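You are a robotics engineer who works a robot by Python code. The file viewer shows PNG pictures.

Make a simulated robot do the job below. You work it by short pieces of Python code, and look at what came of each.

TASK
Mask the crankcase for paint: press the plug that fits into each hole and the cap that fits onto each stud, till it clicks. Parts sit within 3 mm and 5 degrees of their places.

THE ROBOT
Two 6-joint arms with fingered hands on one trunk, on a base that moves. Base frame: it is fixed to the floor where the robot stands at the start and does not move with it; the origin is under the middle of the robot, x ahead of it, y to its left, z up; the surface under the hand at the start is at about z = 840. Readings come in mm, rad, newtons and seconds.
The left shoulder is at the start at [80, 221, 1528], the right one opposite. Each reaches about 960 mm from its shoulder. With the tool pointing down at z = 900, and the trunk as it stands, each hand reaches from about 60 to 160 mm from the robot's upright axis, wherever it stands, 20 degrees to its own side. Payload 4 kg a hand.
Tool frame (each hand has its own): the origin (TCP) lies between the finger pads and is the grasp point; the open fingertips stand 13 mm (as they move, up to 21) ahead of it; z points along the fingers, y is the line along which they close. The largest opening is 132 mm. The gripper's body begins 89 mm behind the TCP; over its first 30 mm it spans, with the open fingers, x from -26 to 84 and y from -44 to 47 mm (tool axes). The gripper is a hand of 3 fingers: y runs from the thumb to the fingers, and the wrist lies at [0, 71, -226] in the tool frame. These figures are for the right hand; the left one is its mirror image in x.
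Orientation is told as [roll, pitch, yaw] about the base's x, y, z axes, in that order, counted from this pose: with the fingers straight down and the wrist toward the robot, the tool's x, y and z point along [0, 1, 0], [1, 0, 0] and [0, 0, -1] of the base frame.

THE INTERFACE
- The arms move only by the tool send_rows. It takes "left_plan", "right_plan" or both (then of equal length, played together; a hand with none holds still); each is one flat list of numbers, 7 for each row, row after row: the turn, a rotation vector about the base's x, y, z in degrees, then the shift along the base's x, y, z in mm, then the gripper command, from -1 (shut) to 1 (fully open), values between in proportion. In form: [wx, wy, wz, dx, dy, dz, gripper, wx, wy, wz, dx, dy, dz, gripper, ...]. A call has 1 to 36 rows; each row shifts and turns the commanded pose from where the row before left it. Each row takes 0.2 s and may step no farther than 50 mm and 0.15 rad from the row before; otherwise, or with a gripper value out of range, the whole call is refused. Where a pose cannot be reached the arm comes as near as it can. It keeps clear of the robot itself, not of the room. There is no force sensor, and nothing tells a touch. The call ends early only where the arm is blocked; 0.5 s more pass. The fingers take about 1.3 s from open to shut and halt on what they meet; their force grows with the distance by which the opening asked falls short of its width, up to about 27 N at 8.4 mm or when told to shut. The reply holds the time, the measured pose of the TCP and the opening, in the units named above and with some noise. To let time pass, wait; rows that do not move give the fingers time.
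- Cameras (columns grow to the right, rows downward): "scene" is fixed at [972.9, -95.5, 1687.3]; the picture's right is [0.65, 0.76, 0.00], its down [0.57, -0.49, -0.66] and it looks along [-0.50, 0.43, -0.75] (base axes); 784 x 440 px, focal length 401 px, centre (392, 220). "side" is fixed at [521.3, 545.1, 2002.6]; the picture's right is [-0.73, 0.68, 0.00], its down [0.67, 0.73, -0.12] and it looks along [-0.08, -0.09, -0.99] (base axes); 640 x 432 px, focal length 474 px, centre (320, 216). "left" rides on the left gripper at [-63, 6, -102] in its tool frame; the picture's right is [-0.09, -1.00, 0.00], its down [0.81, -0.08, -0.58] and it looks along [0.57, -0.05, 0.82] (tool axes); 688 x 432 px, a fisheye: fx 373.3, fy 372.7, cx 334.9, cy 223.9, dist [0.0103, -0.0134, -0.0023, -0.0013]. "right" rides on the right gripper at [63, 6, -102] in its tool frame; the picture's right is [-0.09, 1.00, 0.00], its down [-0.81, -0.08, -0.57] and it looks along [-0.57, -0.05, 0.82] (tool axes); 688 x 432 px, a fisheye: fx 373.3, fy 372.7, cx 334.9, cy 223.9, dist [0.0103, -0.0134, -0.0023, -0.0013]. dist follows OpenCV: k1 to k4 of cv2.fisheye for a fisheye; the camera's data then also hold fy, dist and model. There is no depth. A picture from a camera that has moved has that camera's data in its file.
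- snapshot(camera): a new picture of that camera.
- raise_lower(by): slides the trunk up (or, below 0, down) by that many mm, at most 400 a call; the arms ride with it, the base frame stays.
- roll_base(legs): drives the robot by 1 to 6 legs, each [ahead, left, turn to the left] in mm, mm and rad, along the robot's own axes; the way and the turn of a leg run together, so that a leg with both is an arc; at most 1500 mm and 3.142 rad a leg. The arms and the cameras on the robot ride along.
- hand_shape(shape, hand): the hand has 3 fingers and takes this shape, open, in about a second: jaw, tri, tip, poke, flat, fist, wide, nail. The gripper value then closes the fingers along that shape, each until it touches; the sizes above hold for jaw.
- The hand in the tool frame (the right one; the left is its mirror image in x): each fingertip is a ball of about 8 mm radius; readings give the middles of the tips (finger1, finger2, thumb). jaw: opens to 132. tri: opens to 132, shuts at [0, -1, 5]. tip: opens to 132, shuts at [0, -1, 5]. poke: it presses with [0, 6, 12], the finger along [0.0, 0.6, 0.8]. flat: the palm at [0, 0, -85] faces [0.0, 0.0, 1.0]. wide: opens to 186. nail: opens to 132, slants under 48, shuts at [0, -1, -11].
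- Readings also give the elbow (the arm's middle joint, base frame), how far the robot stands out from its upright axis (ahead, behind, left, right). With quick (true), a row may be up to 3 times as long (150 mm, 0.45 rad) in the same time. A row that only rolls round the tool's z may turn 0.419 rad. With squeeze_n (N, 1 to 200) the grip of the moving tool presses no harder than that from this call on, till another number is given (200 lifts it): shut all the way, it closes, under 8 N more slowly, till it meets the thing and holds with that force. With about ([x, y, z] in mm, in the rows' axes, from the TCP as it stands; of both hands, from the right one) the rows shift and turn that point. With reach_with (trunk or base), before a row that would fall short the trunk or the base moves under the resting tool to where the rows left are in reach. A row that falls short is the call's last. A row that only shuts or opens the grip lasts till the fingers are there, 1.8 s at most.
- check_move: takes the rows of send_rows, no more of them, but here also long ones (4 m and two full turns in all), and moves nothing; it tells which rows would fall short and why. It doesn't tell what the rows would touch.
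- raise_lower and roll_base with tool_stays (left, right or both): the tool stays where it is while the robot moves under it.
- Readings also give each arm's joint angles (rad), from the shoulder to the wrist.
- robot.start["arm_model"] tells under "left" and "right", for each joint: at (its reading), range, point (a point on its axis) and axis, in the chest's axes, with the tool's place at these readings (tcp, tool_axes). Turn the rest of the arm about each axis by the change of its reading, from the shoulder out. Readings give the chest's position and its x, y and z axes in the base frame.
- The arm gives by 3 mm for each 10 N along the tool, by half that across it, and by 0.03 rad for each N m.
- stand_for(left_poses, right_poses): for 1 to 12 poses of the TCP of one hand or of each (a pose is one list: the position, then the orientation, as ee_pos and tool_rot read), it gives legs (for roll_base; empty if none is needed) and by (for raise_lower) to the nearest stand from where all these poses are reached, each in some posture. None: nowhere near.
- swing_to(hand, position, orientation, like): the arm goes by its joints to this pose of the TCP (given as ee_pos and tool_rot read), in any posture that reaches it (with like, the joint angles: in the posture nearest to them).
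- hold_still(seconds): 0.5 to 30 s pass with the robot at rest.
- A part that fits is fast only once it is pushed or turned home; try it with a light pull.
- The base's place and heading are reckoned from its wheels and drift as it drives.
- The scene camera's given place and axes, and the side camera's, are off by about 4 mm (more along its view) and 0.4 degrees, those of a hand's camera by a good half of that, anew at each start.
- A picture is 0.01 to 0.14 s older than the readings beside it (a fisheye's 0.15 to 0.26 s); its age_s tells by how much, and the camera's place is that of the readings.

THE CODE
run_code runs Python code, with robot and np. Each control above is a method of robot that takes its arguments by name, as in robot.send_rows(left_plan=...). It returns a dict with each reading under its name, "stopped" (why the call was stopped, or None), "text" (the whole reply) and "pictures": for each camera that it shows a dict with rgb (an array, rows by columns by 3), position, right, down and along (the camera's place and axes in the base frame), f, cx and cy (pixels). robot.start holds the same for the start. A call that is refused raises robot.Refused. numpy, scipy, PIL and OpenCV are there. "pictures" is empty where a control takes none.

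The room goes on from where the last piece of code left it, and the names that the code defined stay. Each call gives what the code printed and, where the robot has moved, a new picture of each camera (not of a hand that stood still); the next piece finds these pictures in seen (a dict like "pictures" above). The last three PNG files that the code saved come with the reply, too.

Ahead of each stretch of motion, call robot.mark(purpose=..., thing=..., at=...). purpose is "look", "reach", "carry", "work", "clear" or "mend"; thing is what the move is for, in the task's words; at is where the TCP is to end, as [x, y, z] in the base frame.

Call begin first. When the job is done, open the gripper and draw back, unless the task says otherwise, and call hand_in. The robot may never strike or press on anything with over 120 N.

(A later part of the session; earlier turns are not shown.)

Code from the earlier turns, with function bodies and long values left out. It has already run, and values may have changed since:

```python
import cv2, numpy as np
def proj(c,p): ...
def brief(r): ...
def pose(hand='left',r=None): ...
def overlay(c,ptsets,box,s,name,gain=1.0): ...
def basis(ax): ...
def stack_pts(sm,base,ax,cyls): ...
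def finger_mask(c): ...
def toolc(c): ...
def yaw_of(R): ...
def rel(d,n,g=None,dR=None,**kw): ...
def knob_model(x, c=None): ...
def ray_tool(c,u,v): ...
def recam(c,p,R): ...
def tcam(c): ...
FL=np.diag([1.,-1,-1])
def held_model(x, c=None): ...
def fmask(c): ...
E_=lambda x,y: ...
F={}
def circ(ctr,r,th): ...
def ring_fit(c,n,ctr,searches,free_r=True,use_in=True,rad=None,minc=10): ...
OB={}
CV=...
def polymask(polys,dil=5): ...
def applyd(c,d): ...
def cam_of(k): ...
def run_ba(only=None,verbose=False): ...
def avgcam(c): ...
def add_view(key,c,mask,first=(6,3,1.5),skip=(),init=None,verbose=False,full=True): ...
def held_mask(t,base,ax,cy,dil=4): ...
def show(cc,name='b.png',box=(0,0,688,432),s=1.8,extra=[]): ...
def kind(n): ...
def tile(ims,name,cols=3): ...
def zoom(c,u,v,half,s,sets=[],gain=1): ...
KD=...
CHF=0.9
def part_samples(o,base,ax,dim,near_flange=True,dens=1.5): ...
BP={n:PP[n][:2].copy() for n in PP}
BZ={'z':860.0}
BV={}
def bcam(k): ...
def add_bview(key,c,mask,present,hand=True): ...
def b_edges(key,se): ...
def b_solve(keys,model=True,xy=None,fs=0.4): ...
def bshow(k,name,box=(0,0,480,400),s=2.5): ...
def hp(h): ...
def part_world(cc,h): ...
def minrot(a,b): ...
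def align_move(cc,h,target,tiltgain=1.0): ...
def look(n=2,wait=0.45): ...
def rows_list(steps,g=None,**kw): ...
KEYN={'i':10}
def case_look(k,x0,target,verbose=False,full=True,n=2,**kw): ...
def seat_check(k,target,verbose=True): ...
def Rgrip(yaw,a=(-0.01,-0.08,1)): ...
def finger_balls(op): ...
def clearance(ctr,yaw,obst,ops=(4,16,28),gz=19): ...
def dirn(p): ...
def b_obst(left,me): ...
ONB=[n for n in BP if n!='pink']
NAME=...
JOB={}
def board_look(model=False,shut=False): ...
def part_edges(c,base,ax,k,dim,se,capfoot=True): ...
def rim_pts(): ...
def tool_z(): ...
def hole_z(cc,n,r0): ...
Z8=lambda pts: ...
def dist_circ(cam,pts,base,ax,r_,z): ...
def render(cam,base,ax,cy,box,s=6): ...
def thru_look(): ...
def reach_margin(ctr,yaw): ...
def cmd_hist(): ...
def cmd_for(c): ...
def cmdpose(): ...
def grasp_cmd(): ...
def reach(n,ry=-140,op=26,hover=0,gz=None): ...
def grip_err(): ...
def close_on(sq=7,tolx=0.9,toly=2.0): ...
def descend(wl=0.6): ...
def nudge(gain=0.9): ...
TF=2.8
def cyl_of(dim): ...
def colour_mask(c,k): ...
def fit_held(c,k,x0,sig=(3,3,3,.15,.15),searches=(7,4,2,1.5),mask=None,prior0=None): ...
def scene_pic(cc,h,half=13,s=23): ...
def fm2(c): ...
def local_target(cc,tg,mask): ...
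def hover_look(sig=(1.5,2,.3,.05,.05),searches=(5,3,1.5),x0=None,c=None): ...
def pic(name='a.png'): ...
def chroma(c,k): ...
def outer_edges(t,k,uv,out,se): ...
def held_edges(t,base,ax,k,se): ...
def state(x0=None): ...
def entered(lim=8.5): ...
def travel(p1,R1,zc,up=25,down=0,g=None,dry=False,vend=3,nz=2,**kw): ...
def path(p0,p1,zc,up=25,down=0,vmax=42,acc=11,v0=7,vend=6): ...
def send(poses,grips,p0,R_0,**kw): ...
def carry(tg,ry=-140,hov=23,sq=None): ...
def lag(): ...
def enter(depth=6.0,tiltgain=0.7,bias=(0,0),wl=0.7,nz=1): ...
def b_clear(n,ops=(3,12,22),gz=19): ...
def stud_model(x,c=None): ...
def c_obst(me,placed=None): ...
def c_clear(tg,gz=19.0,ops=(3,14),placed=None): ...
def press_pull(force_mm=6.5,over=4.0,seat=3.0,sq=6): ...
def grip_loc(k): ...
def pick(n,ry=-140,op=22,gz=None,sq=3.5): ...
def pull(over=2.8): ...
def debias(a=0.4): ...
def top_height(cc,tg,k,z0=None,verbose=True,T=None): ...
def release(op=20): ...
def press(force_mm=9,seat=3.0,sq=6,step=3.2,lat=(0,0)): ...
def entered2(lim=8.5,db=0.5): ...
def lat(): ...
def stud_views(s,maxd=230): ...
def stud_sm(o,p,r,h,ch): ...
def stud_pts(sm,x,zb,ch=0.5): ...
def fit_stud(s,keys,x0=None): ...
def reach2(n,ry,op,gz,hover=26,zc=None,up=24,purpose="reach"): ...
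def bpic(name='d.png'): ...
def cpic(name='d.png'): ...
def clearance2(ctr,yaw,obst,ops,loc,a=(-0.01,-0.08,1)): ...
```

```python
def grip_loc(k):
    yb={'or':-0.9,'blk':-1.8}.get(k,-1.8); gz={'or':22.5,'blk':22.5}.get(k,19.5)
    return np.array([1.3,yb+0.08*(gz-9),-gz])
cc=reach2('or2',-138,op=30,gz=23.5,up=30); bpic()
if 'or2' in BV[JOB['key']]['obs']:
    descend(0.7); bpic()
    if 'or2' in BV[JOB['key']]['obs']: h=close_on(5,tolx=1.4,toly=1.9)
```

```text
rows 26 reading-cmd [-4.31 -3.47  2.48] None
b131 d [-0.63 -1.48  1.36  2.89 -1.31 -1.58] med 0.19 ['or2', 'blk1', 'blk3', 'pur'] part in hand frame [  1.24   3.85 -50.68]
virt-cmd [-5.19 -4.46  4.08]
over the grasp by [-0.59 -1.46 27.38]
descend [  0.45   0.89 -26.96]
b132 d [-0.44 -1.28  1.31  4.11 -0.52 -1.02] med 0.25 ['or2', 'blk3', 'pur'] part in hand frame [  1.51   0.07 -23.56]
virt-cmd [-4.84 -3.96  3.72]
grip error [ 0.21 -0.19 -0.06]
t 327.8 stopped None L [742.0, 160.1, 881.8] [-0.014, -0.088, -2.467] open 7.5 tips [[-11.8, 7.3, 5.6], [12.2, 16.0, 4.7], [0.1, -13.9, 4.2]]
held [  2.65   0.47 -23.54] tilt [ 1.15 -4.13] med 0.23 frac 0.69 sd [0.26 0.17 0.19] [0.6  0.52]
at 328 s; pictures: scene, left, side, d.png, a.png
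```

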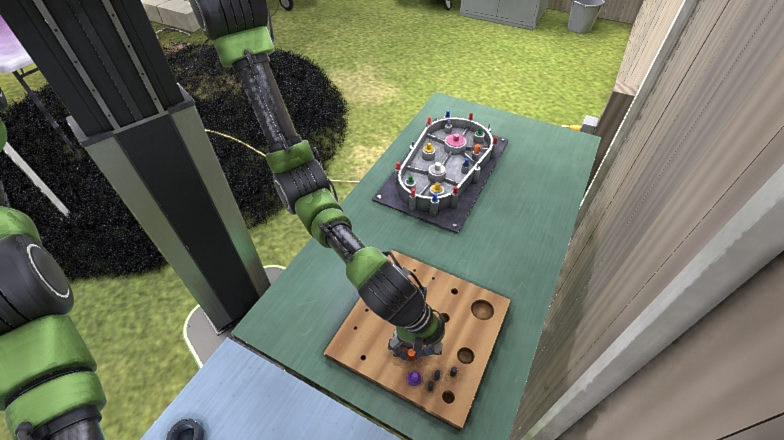

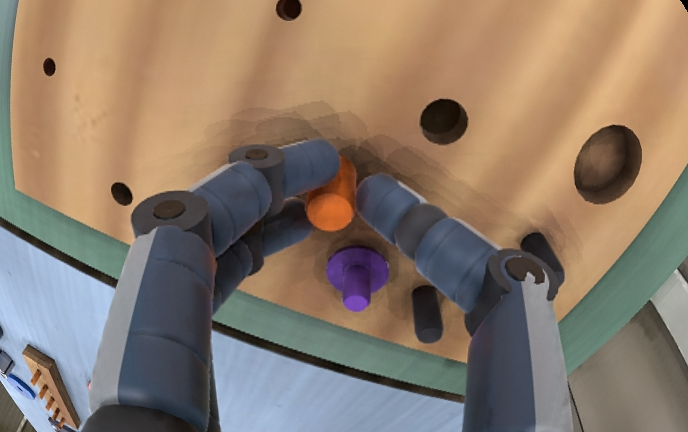

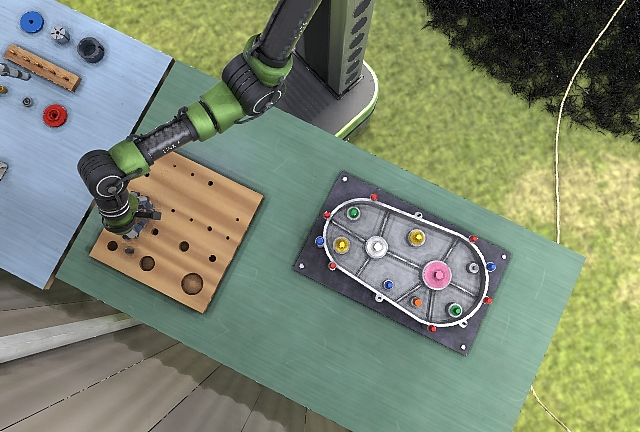

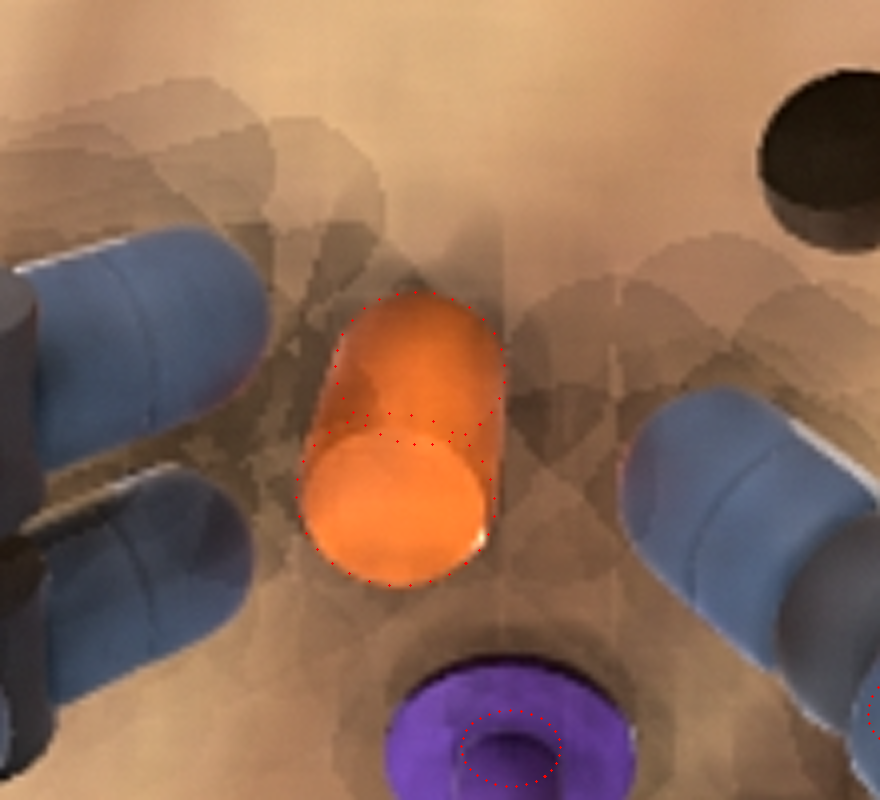

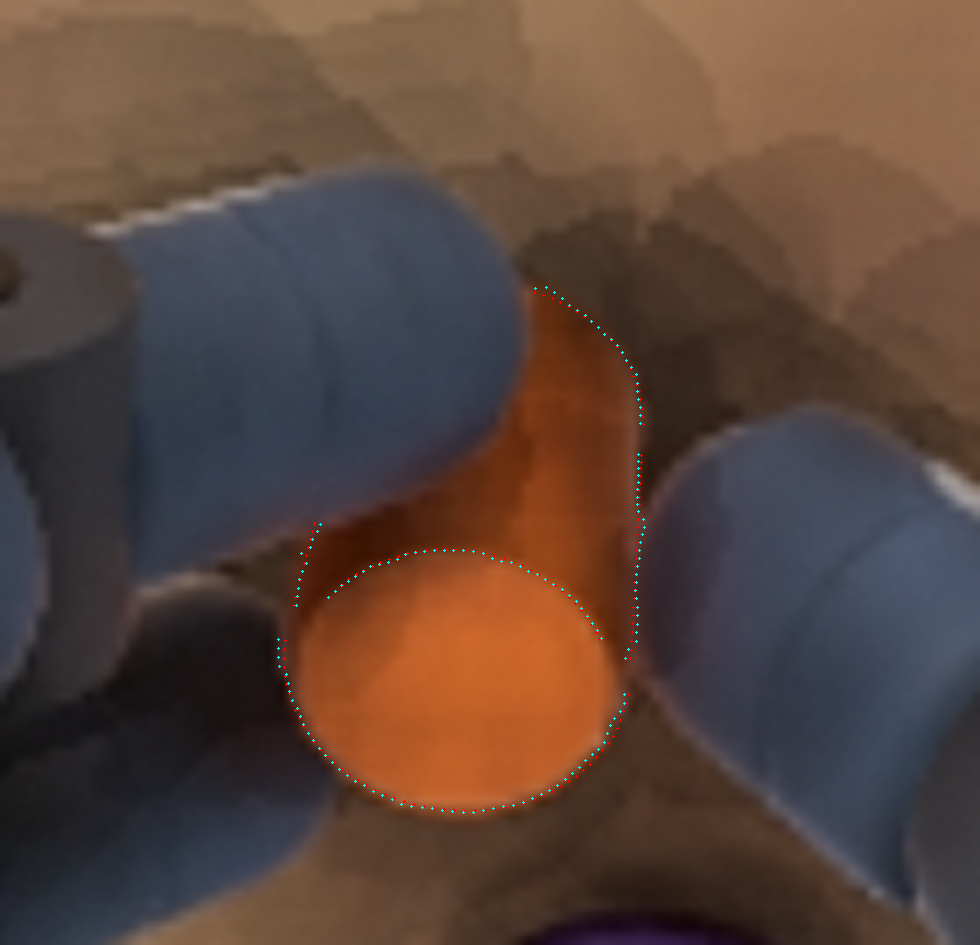

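```python
c=look(3,0); print(c['tips'] if 'tips' in c else None)
h=fit_held(c,'or',JOB['h0']['x'],sig=(2,2,0.3,.06,.06),searches=(7,4,2,1.5)); hp(h)
overlay(h['t'],[h['pts'],h['m']],(245,115,405,270),6,'a.png',1.3)
```

```text
[[-11.8   7.3   5.6]
 [ 12.2  16.    4.7]
 [  0.1 -13.9   4.2]]
held [  2.49   0.4  -23.54] tilt [ 1.59 -3.86] med 0.23 frac 0.68 sd [0.3  0.17 0.28] [0.62 0.52]
at 328 s; pictures: a.png
```

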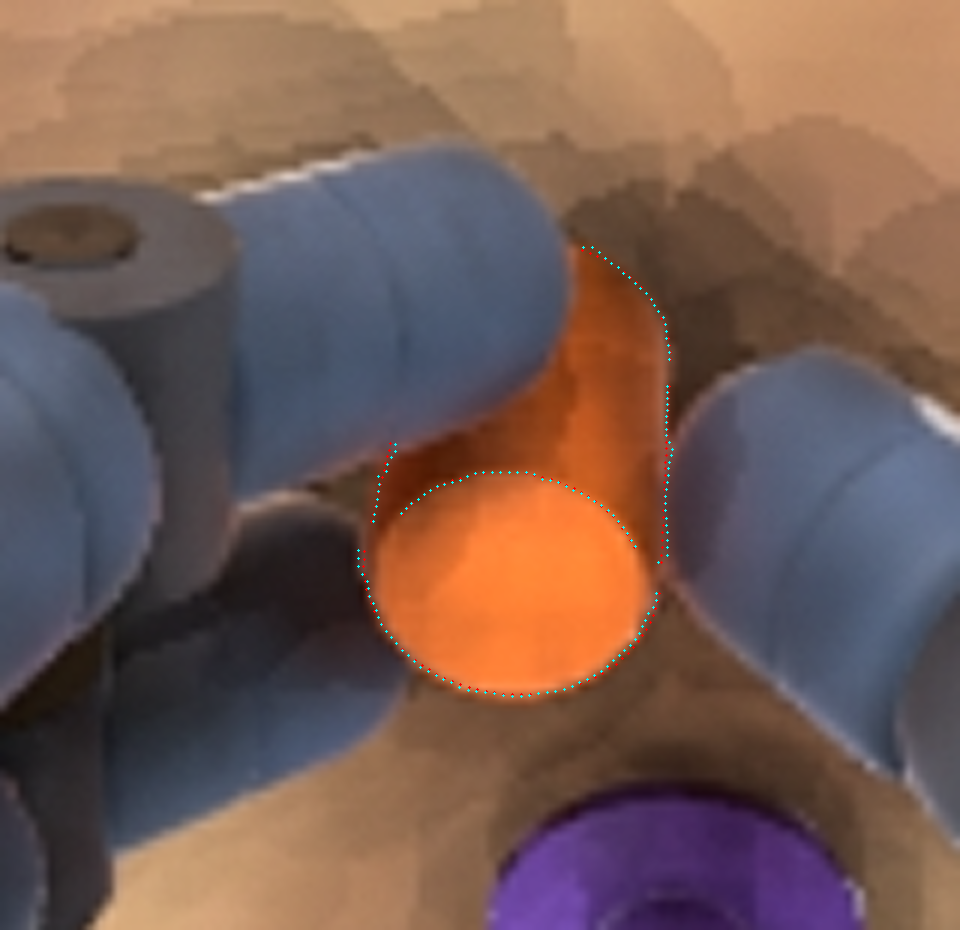

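```python
r=rows_list([[0,0,0,0,0,0,-1]]*2,squeeze_n=7); brief(r)
c=look(3,0.3)
h=fit_held(c,'or',JOB['h0']['x'],sig=(2,2,0.3,.06,.06),searches=(7,4,2,1.5)); hp(h)
overlay(h['t'],[h['pts'],h['m']],(245,115,405,270),6,'a.png',1.3)
```

```text
t 328.5 stopped None L [741.9, 160.1, 881.7] [-0.014, -0.088, -2.467] open 6.2 tips [[-11.7, 6.2, 4.0], [12.7, 14.9, 4.5], [0.0, -12.3, 4.0]]
held [  4.53  -0.7  -23.56] tilt [ 1.3  -2.78] med 0.28 frac 0.59 sd [0.47 0.26 0.29] [0.98 0.75]
at 329 s; pictures: scene, side, a.png
```

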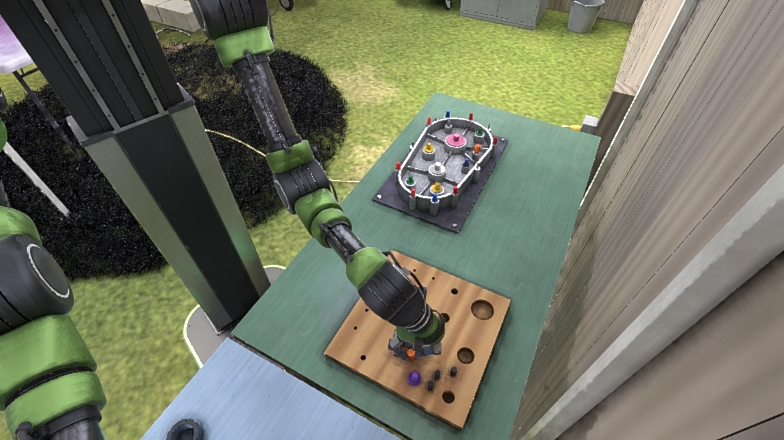

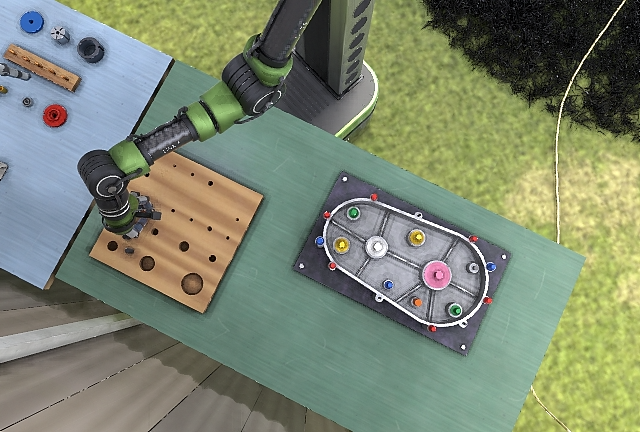

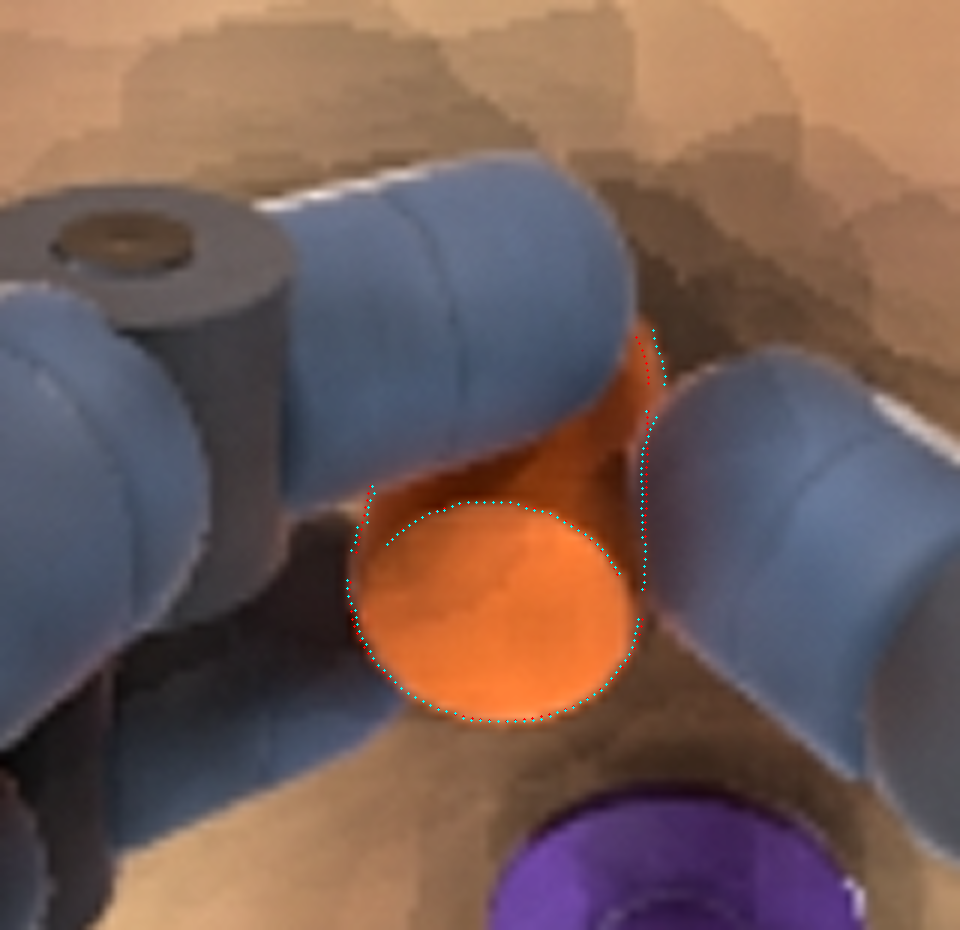

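```python
c=look(3,0.3)
h=fit_held(c,'or',[4.5,0.2,-23.55,0.02,-0.085],sig=(2,2,0.3,.06,.06),searches=(3,2,1.5)); hp(h)
overlay(h['t'],[h['pts'],h['m']],(245,115,405,270),6,'a.png',1.3)
print([(ry,)+clearance2(F['Sd']+[0,0,2.8],dirn(F['Sd'])+ry,c_obst('Sd'),(5,14),[h['x'][0],h['x'][1],-22],a=np.r_[h['x'][3:],1]) for ry in (-168,-165,-160)])
```

```text
held [  4.6   -0.61 -23.59] tilt [ 1.2  -3.01] med 0.25 frac 0.57 sd [0.47 0.26 0.29] [0.97 0.75]
[(-168, 1.1, 'rim', [1.0, -20.0, 4.0]), (-165, 0.6, 'rim', [1.0, -16.0, 8.0]), (-160, -0.3, 'rim', [1.0, -16.0, 8.0])]
at 329 s; pictures: a.png
```

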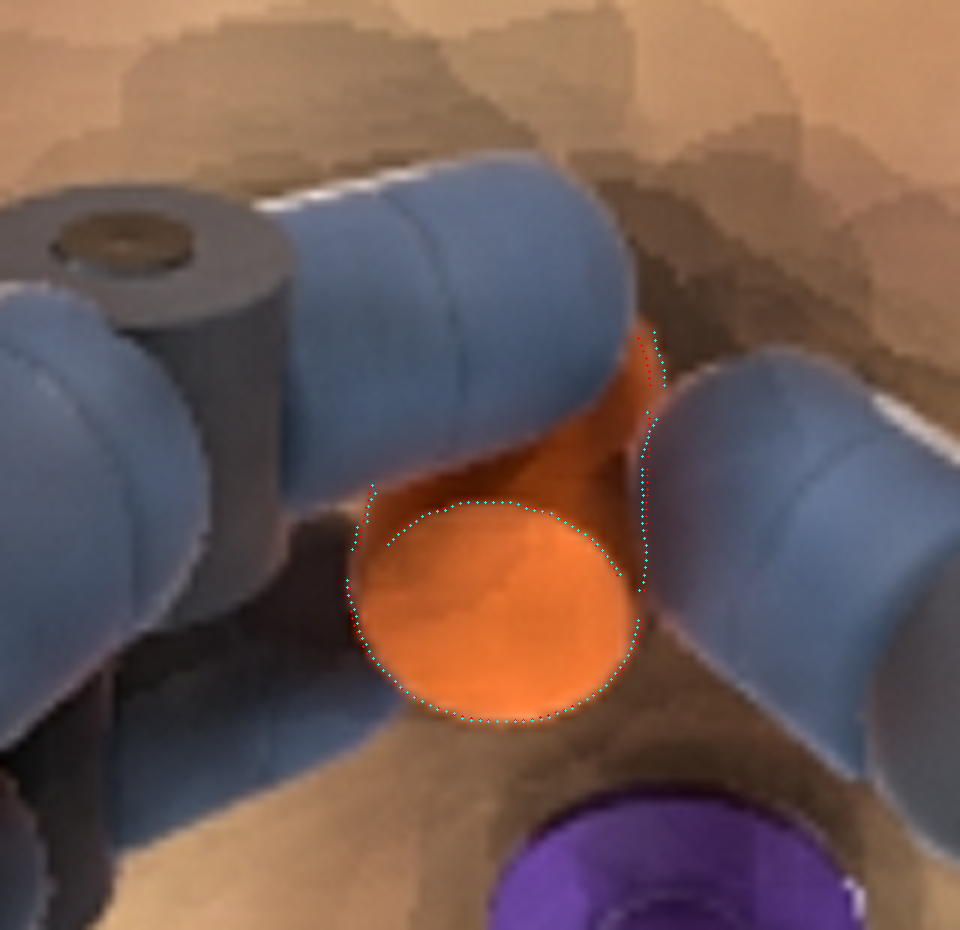

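```python
_held_edges0=held_edges
def held_edges(t,base,ax,k,se):
    sm,m,nr,N=_held_edges0(t,base,ax,k,se)
    if KD[k][0]==0:
        cy=cyl_of(KD[k]); pts,_=stack_pts(sm,base,ax,cy); uv=proj(t,pts); ctr=proj(t,base+np.outer(-TF+sm[:,2]*(KD[k][2]+TF-CHF),basis(ax)[2]))
        drop=(sm[:,3]==1)&(uv[:,0]>ctr[:,0])&(sm[:,2]>0.1)
        sm,m,nr=sm[~drop],m[~drop],nr[~drop]
    return sm,m,nr,N
for x0 in ([4.5,0.3,-23.55,0.02,-0.085],[3.5,0.3,-23.55,0.06,-0.085],[5.5,0.3,-23.55,-0.02,-0.085]):
    h=fit_held(c,'or',x0,sig=(2,2,0.3,.08,.08),searches=(4,2,1.5)); hp(h)
overlay(h['t'],[h['pts'],h['m']],(295,145,375,245),10,'a.png',1.3)
```

```text
held [  4.51   0.26 -23.52] tilt [ 1.4 -5.2] med 0.25 frac 0.52 sd [0.45 0.23 0.29] [0.95 0.7 ]
held [  4.46   0.23 -23.52] tilt [ 1.52 -5.12] med 0.24 frac 0.53 sd [0.46 0.23 0.29] [0.95 0.7 ]
held [  4.62   0.3  -23.54] tilt [ 1.16 -5.29] med 0.25 frac 0.52 sd [0.46 0.24 0.29] [0.95 0.7 ]
at 329 s; pictures: a.png
```

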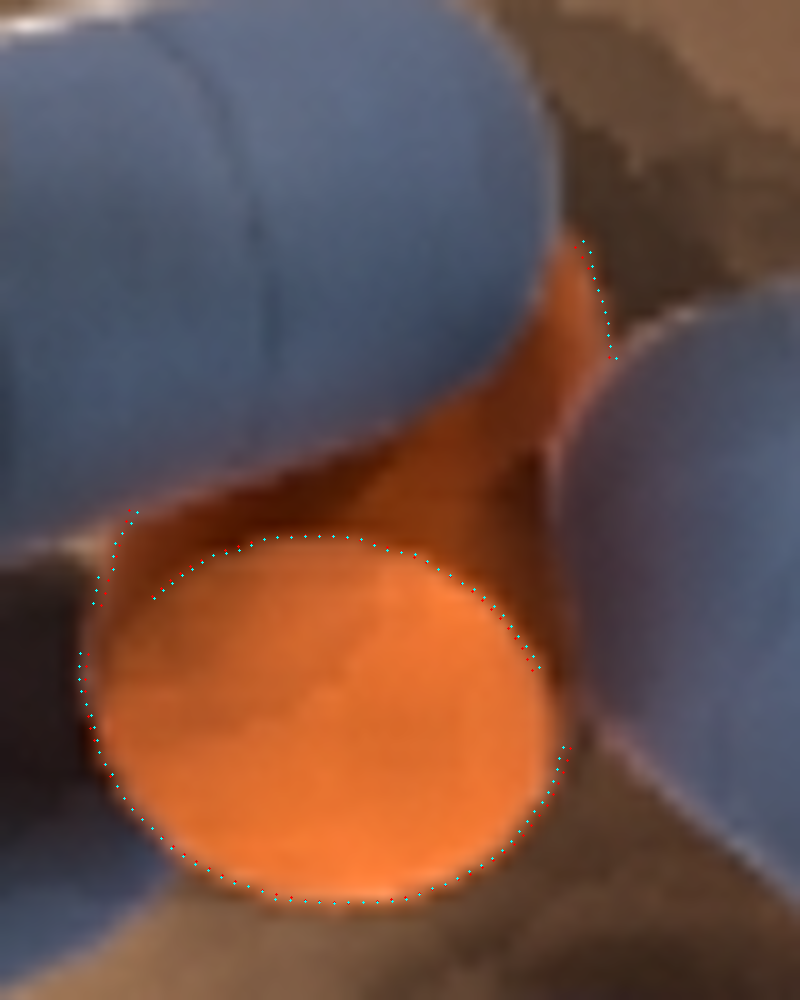

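```python
JOB['h0']=h; JOB['x_pick']=0.5*(JOB['x_pick']+h['x'])
carry('Sd',-166,hov=31.5)
cc,h=hover_look(sig=(2,2,.4,.06,.06),searches=(6,4,2,1.5)); cpic()
```

```text
rows 29 reading-cmd [-3.53 -2.19  0.67] None
t 334.9 stopped None L [247.6, 781.1, 941.6] [0.008, -0.1, -1.476] open 5.7 tips [[-12.7, 4.2, 4.8], [12.7, 14.9, 4.5], [0.6, -10.7, 4.2]]
held [  5.43   0.09 -23.59] tilt [ 0.83 -4.73] med 0.17 frac 0.49 sd [0.54 0.53 0.38] [1.02 1.42]
v133 n 6 d [ 0.47 -2.13  0.11  2.73  0.94 -1.67] zg [899.85 892.12 887.97]
virt-cmd [-3.65 -4.45  1.16] local target [-0.02 -0.02  0.  ] 87 part-target [ 0.63 -0.32 30.5 ] lean [0.32 0.67] ['Hy1', 'Hg1', 'L1', 'L8', 'Sc', 'Sd']
at 335 s; pictures: scene, left, side, d.png
```

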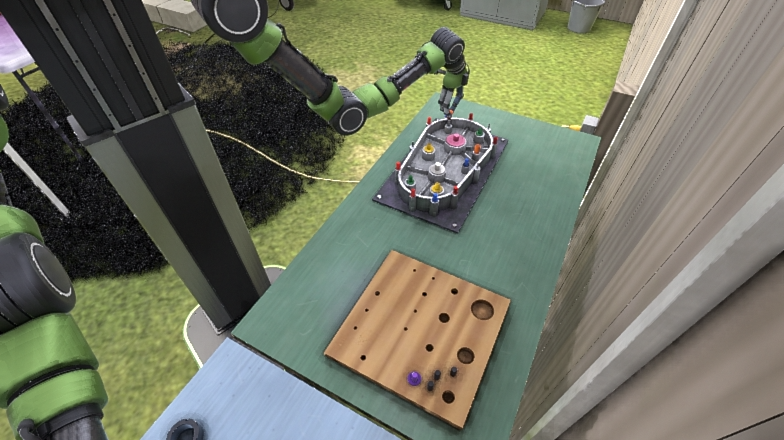

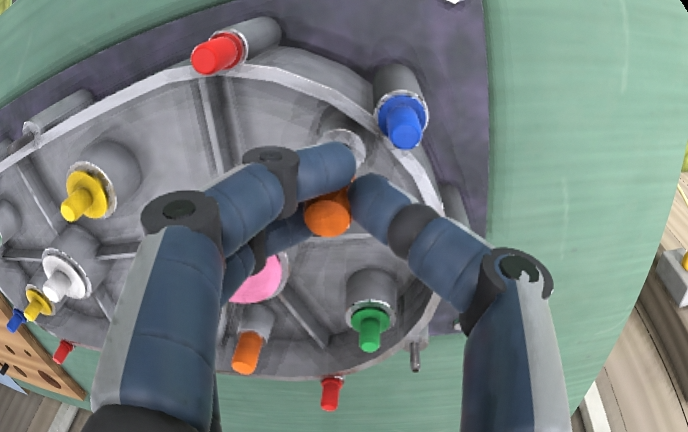

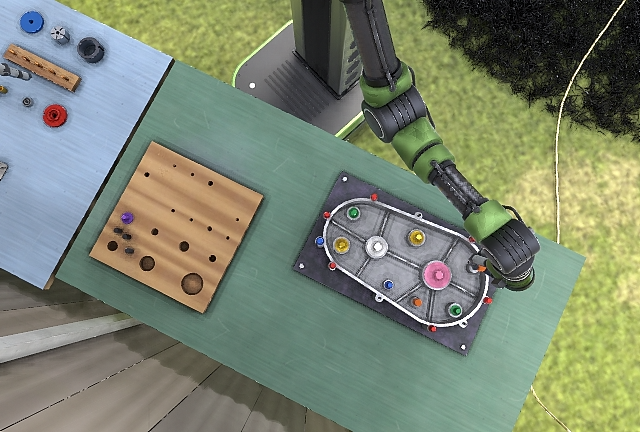

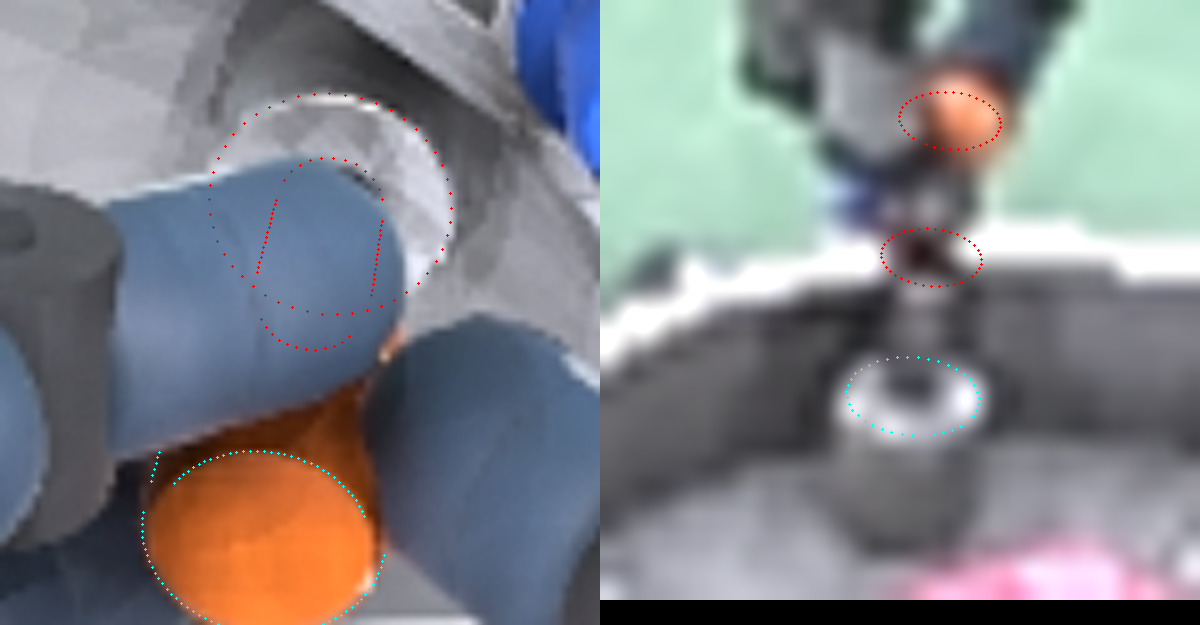

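```python
def room(dz,ops,d=(0,0)):
    p,R=toolc(cam_of(JOB['ck'])); Bl=np.vstack([finger_balls(o) for o in ops]); W=p+[d[0],d[1],-dz]+Bl[:,:3]@R.T; best=(99,None)
    for nm,x,y,r_,top in c_obst(JOB['tg']):
        dr=np.maximum(np.hypot(W[:,0]-x,W[:,1]-y)-r_,0); dz_=np.maximum(W[:,2]-top,0); dd=np.hypot(dr,dz_)-Bl[:,3]
        if dd.min()<best[0]: best=(round(float(dd.min()),1),nm,np.round(Bl[dd.argmin(),:3]).tolist())
    return best
rm=[room(27.7,(3,),(-.6,.3)),room(30,(3,),(-.6,.3)),room(27.7,(13,),(-.6,.3))]; print(rm)
if rm[0][0]>1.5:
    robot.mark(purpose="carry",thing=NAME['or'],at=np.round(pose()[0]-[0,0,27],0).tolist())
    enter(depth=15.5,tiltgain=0.5,wl=0.8,bias=(0.2,0))
    cc,h=hover_look(sig=(2,2,1.0,.06,.06),searches=(6,4,2,1.5),x0=JOB['h']['x']); cpic()
```

```text
[(3.7, 'rim', [1.0, -15.0, 4.0]), (2.1, 'rim', [1.0, -15.0, 4.0]), (1.1, 'rim', [1.0, -16.0, 8.0])]
enter [ -0.44   0.31 -15.  ] [ 0. -0.  0.]
lag 2.35 None open 5.1 [[-12.0, 4.4, 4.1], [12.7, 14.9, 4.5], [0.2, -12.1, 4.1]]
held [  6.11   0.22 -23.24] tilt [-3.72 -3.91] med 0.20 frac 0.53 sd [0.76 0.33 0.67] [1.15 0.9 ]
v134 n 8 d [ 0.05 -2.17  0.4   1.82 -0.64 -1.78] zg [899.78 892.05 887.91]
virt-cmd [-4.15 -4.42  3.65] local target [ 0.09 -0.15  0.  ] 43 part-target [ 0.19  0.41 18.39] lean [-4.43  1.19] ['Hy1', 'Hg1', 'L1', 'L8', 'Sa', 'Sc', 'Sd', 'Se']
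at 337 s; pictures: scene, left, side, d.png
```

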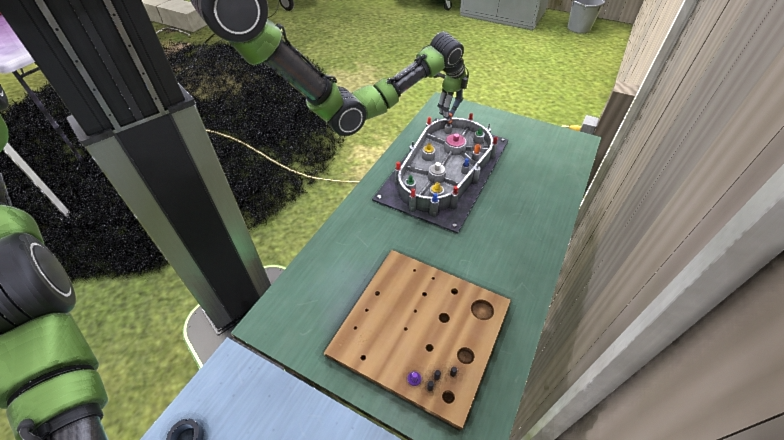

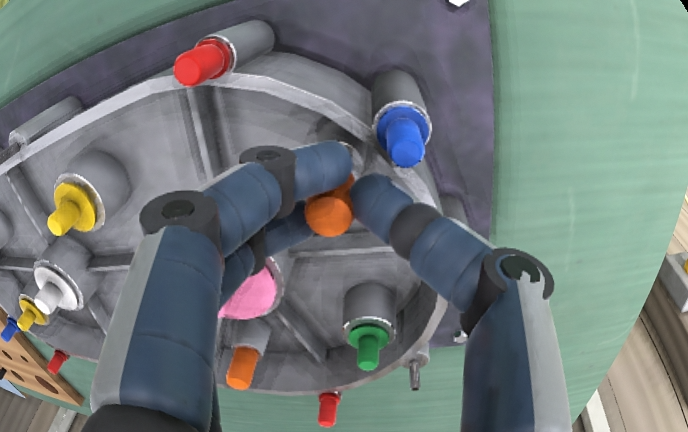

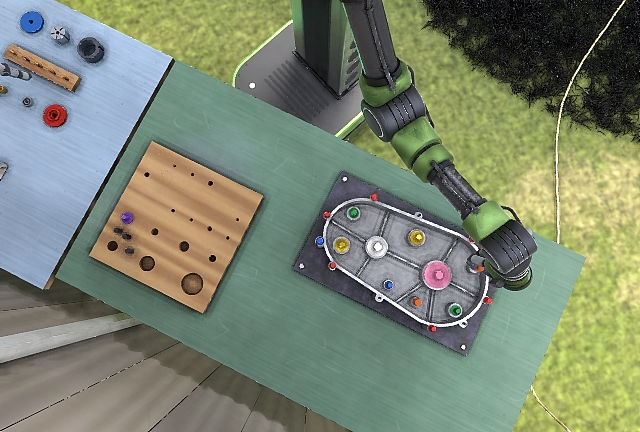

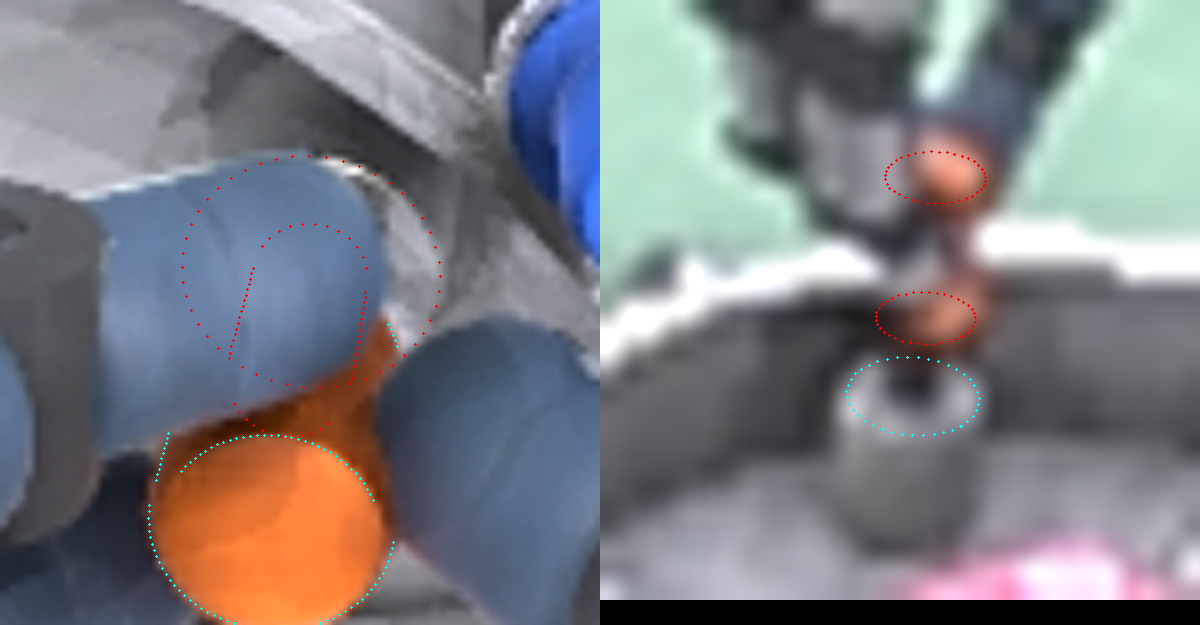

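```python
robot.mark(purpose="work",thing=NAME['or'],at=np.round(pose()[0]-[0,0,15],0).tolist())
r=rows_list([[0.9,-0.2,-1.2],[0.5,-0.1,-3],[0,0,-3.8],[0,0,-3.5],[0,0,-2.3],[0,0,-1],[0,0,0]]); brief(r)
cc,h=hover_look(sig=(2,2,1.5,.06,.06),searches=(7,4,2,1.5),x0=JOB['h']['x']); cpic(); print(room(0,(3,)),room(3,(3,)))
```

```text
t 338.5 stopped None L [248.7, 780.3, 913.9] [0.008, -0.1, -1.476] open 4.3 tips [[-11.7, 4.6, 5.1], [11.4, 14.1, 4.9], [0.2, -12.1, 4.1]]
held [  5.35   0.58 -23.87] tilt [-0.35 -3.25] med 0.17 frac 0.51 sd [0.96 0.3  0.91] [1.2  0.79]
v135 n 5 d [ 0.13 -1.98  1.33  2.38  0.07 -2.08] zg [899.75 892.02 887.88]
virt-cmd [-3.25 -4.64  4.13] local target [ 0.05 -0.14  0.  ] 14 part-target [1.66 0.15 3.43] lean [-1.08  2.16] ['Hy1', 'Hg1', 'L1', 'L8', 'Sa']
(5.7, 'rim', [1.0, -15.0, 4.0]) (3.8, 'rim', [1.0, -15.0, 4.0])
at 339 s; pictures: scene, left, side, d.png
```

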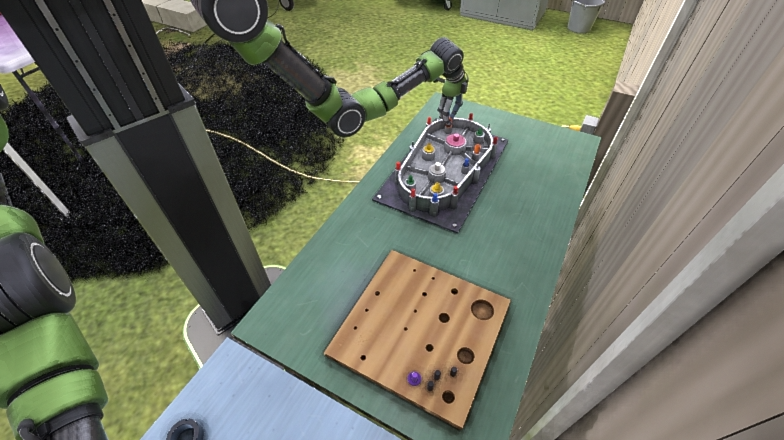

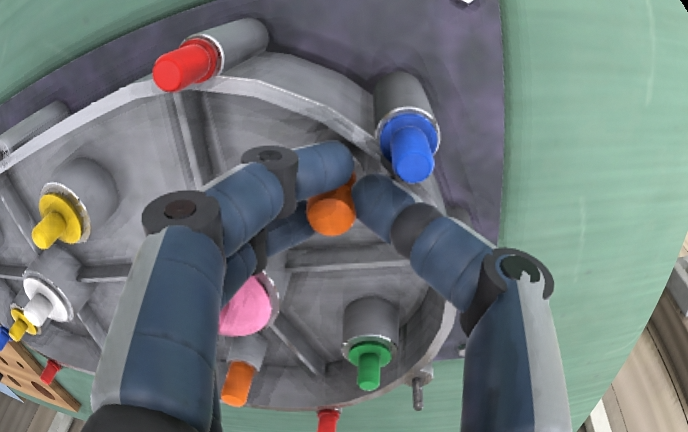

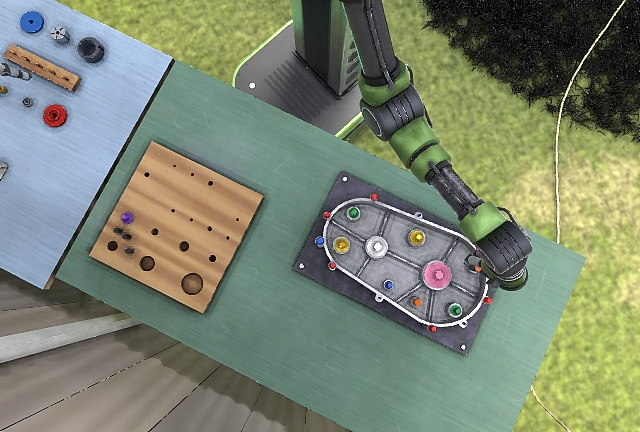

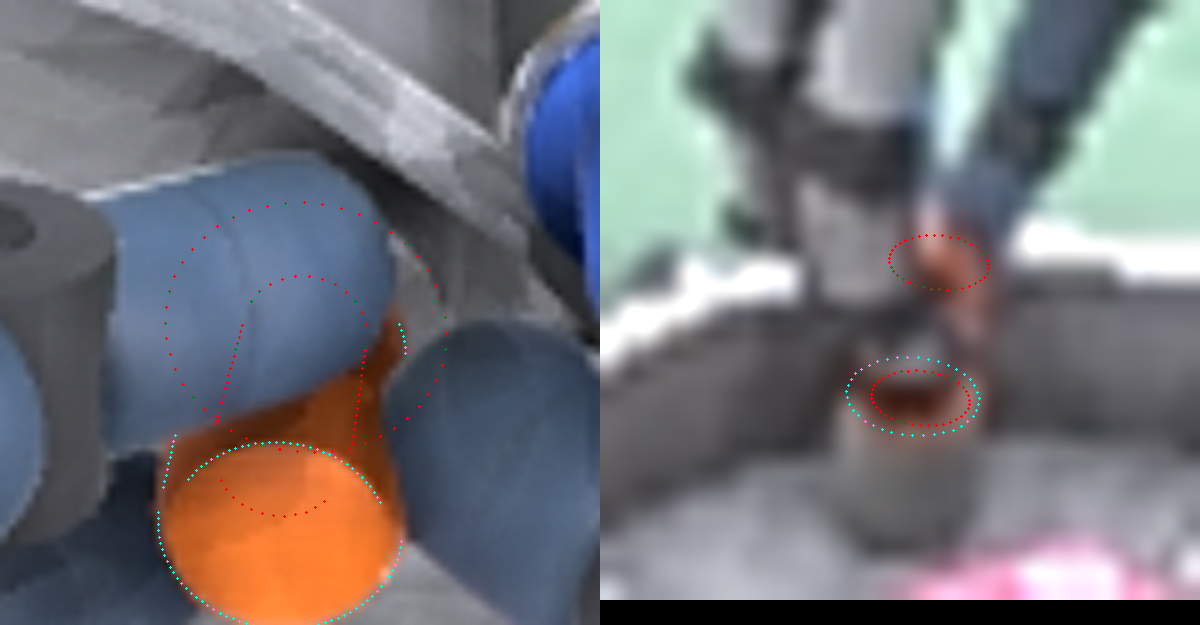

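```python
if press(8.5,seat=1.0,sq=9): pull(3.2)
```

```text
v136 n 3 d [ 0.15 -2.07  0.45  2.22  0.74 -2.07] zg [899.75 892.02 887.88]
PRESS to go was 2.4, hand moved [ 0.04  0.79 -6.18] lag 4.8 None 5.6 [[-12.0, 3.6, 4.2], [12.3, 15.6, 4.3], [-0.4, -9.9, 2.7]]
v137 n 2 d [ 0.14 -2.09  0.23  1.58  1.45 -2.23] zg [899.75 892.02 887.88]
PULL hand moved [-0.3  -0.84  2.12] by reading 2.0 lag -1.1 None [[-11.7, 1.7, 3.0], [11.0, 13.9, 5.0], [-0.1, -11.4, 3.7]]
CHECK
at 341 s; pictures: scene, left, side, c.png
```

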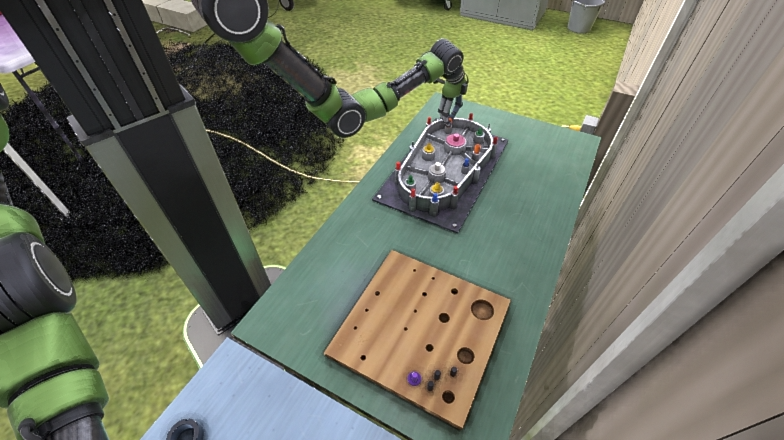

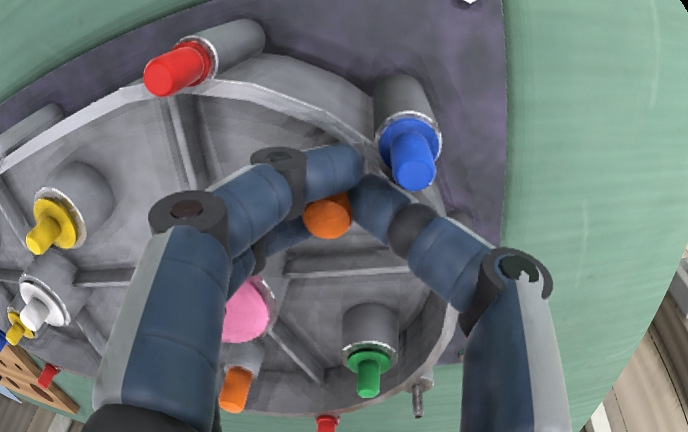

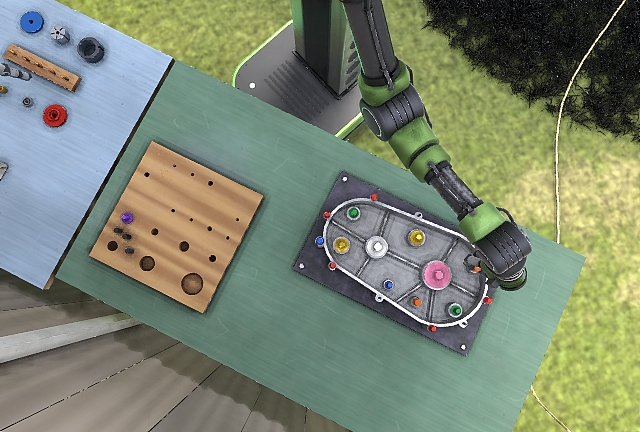

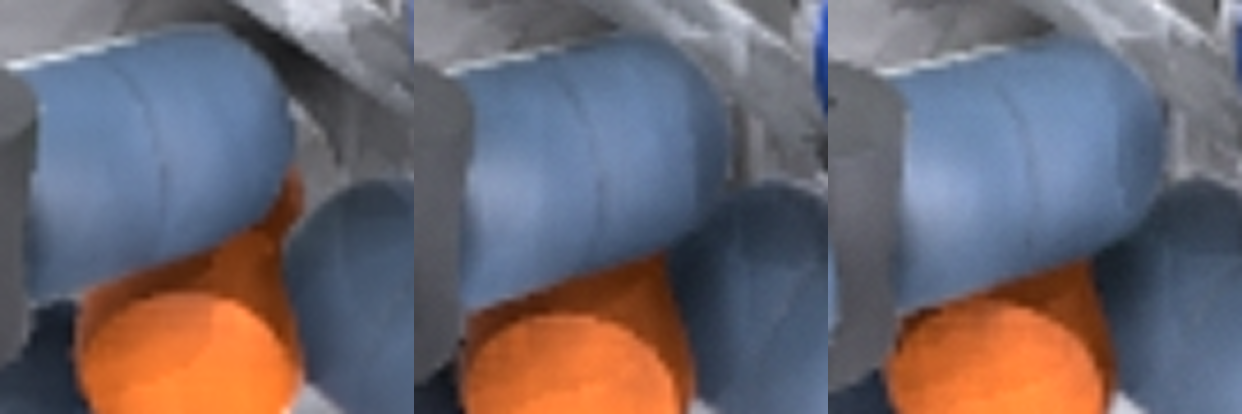

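```python
def loc_view(c):
    KEYN['i']+=1; key='v%d'%KEYN['i']; m=CV[JOB['ck']]['c']['mask']|fm2(c)
    cc=add_view(key,c,m,first=(4,2),full=False); CV.pop(key); [OB.pop(q) for q in list(OB) if q[0]==key]; return cc
ims=[]
cn=look(3,0)
for nm,cc in (('before',JOB['c0']),('press',loc_view(JOB['cb'])),('pull',loc_view(JOB['cq'])),('now',loc_view(cn))):
    cc=dict(cc); cc['tips']=cn['tips']
    print(nm,toolc(cc)[0]); z=top_height(cc,'Sd','or',z0=25)
    if z: ims.append(zoom(cc,330,205,45,4.5,[circ(F['Sd']+[0,0,z],8.16,np.linspace(0,6.28,40))],1.3))
tile(ims,'c.png',4)
```

```text
v138 n 3 d [ 0.15 -2.07  0.45  2.22  0.74 -2.07] zg [899.75 892.02 887.88]
v139 n 2 d [ 0.14 -2.09  0.23  1.58  1.45 -2.23] zg [899.75 892.02 887.88]
v140 n 1 d [ 0.18 -2.08  0.17  1.54  1.56 -1.75] zg [899.75 892.02 887.88]
before [248.84 778.65 915.26]
Sd or top 27.53 side -0.34 n 27 med 0.13 dist 145
press [248.88 779.44 909.09]
Sd or top 25.06 side 0.29 n 34 med 0.25 dist 140
pull [248.58 778.6  911.21]
Sd or top 25.13 side 0.65 n 26 med 0.09 dist 142
now [248.59 778.67 911.13]
Sd or top 25.05 side 0.55 n 27 med 0.12 dist 142
at 341 s; pictures: c.png
```

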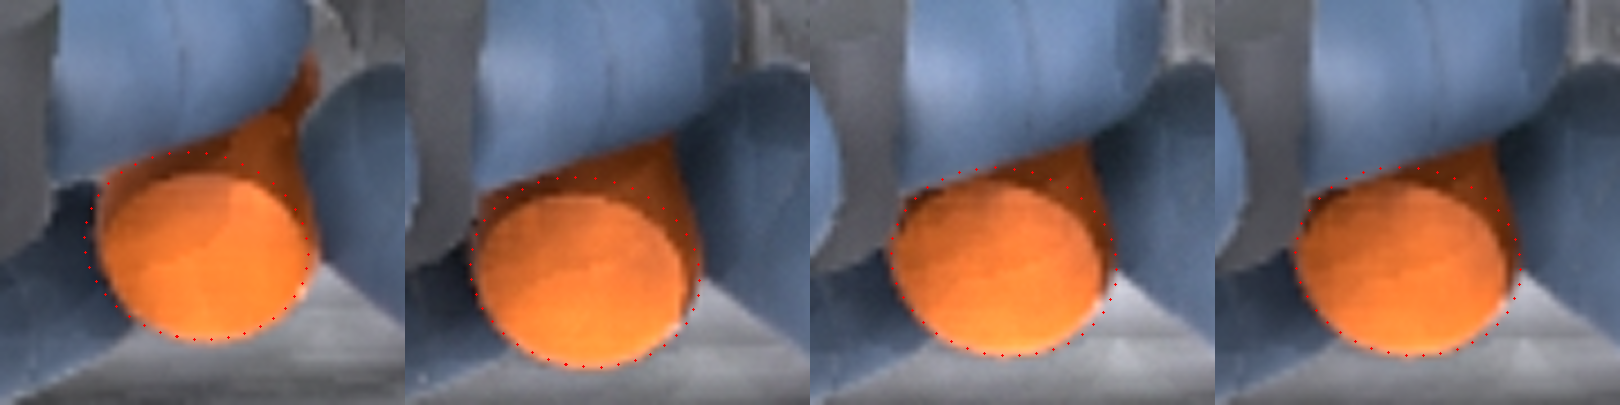

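```python
release(15)
JOB['ck']=[k for k in CV][-1]; print(room(0,(15,)),room(-10,(15,)),room(-20,(15,)),room(-30,(15,)))
for n in ('blk1','blk2','blk3'):
    print(n,[(ry,)+clearance2([*BP[n],BZ['z']],dirn(BP[n])+ry,b_obst(ONB,n),(1,10,19),[1.3,-0.7,-23.5])[:2] for ry in (-168,-160,-150,-140,-130,-120,-110,-100)])
```

```text
v141 n 1 d [ 0.   -1.3   0.07  2.62  1.67 -1.73] zg [899.87 892.14 887.99]
seated or Sd offset [ 0.15 -0.25  2.73] lean [-0.06  0.67] med 0.14 62 106
sprang up by reading 0.9, by picture 0.7 open 12.3
Sd or top 25.18 side 0.21 n 29 med 0.18 dist 142
(1.2, 'rim', [1.0, -21.0, 4.0]) (7.9, 'L1', [1.0, -25.0, 0.0]) (8.8, 'L1', [1.0, -21.0, 4.0]) (12.4, 'L1', [1.0, -17.0, 8.0])
blk1 [(-168, -1.1, 'blk2'), (-160, -3.2, 'blk2'), (-150, -4.2, 'blk2'), (-140, -3.0, 'blk2'), (-130, -0.3, 'blk2'), (-120, 2.8, 'blk2'), (-110, -0.3, 'blk2'), (-100, -3.0, 'blk2')]
blk2 [(-168, 2.3, 'blk3'), (-160, 0.7, 'blk3'), (-150, -0.9, 'blk3'), (-140, -3.0, 'blk3'), (-130, -6.8, 'blk1'), (-120, -8.8, 'blk1'), (-110, -8.5, 'blk1'), (-100, -8.4, 'blk3')]
blk3 [(-168, 0.6, 'blk2'), (-160, 2.1, 'blk2'), (-150, 3.8, 'pur'), (-140, 1.1, 'pur'), (-130, -0.3, 'pur'), (-120, -0.2, 'pur'), (-110, 1.0, 'pur'), (-100, -2.4, 'blk2')]
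at 342 s; pictures: scene, left, side, b.png
```

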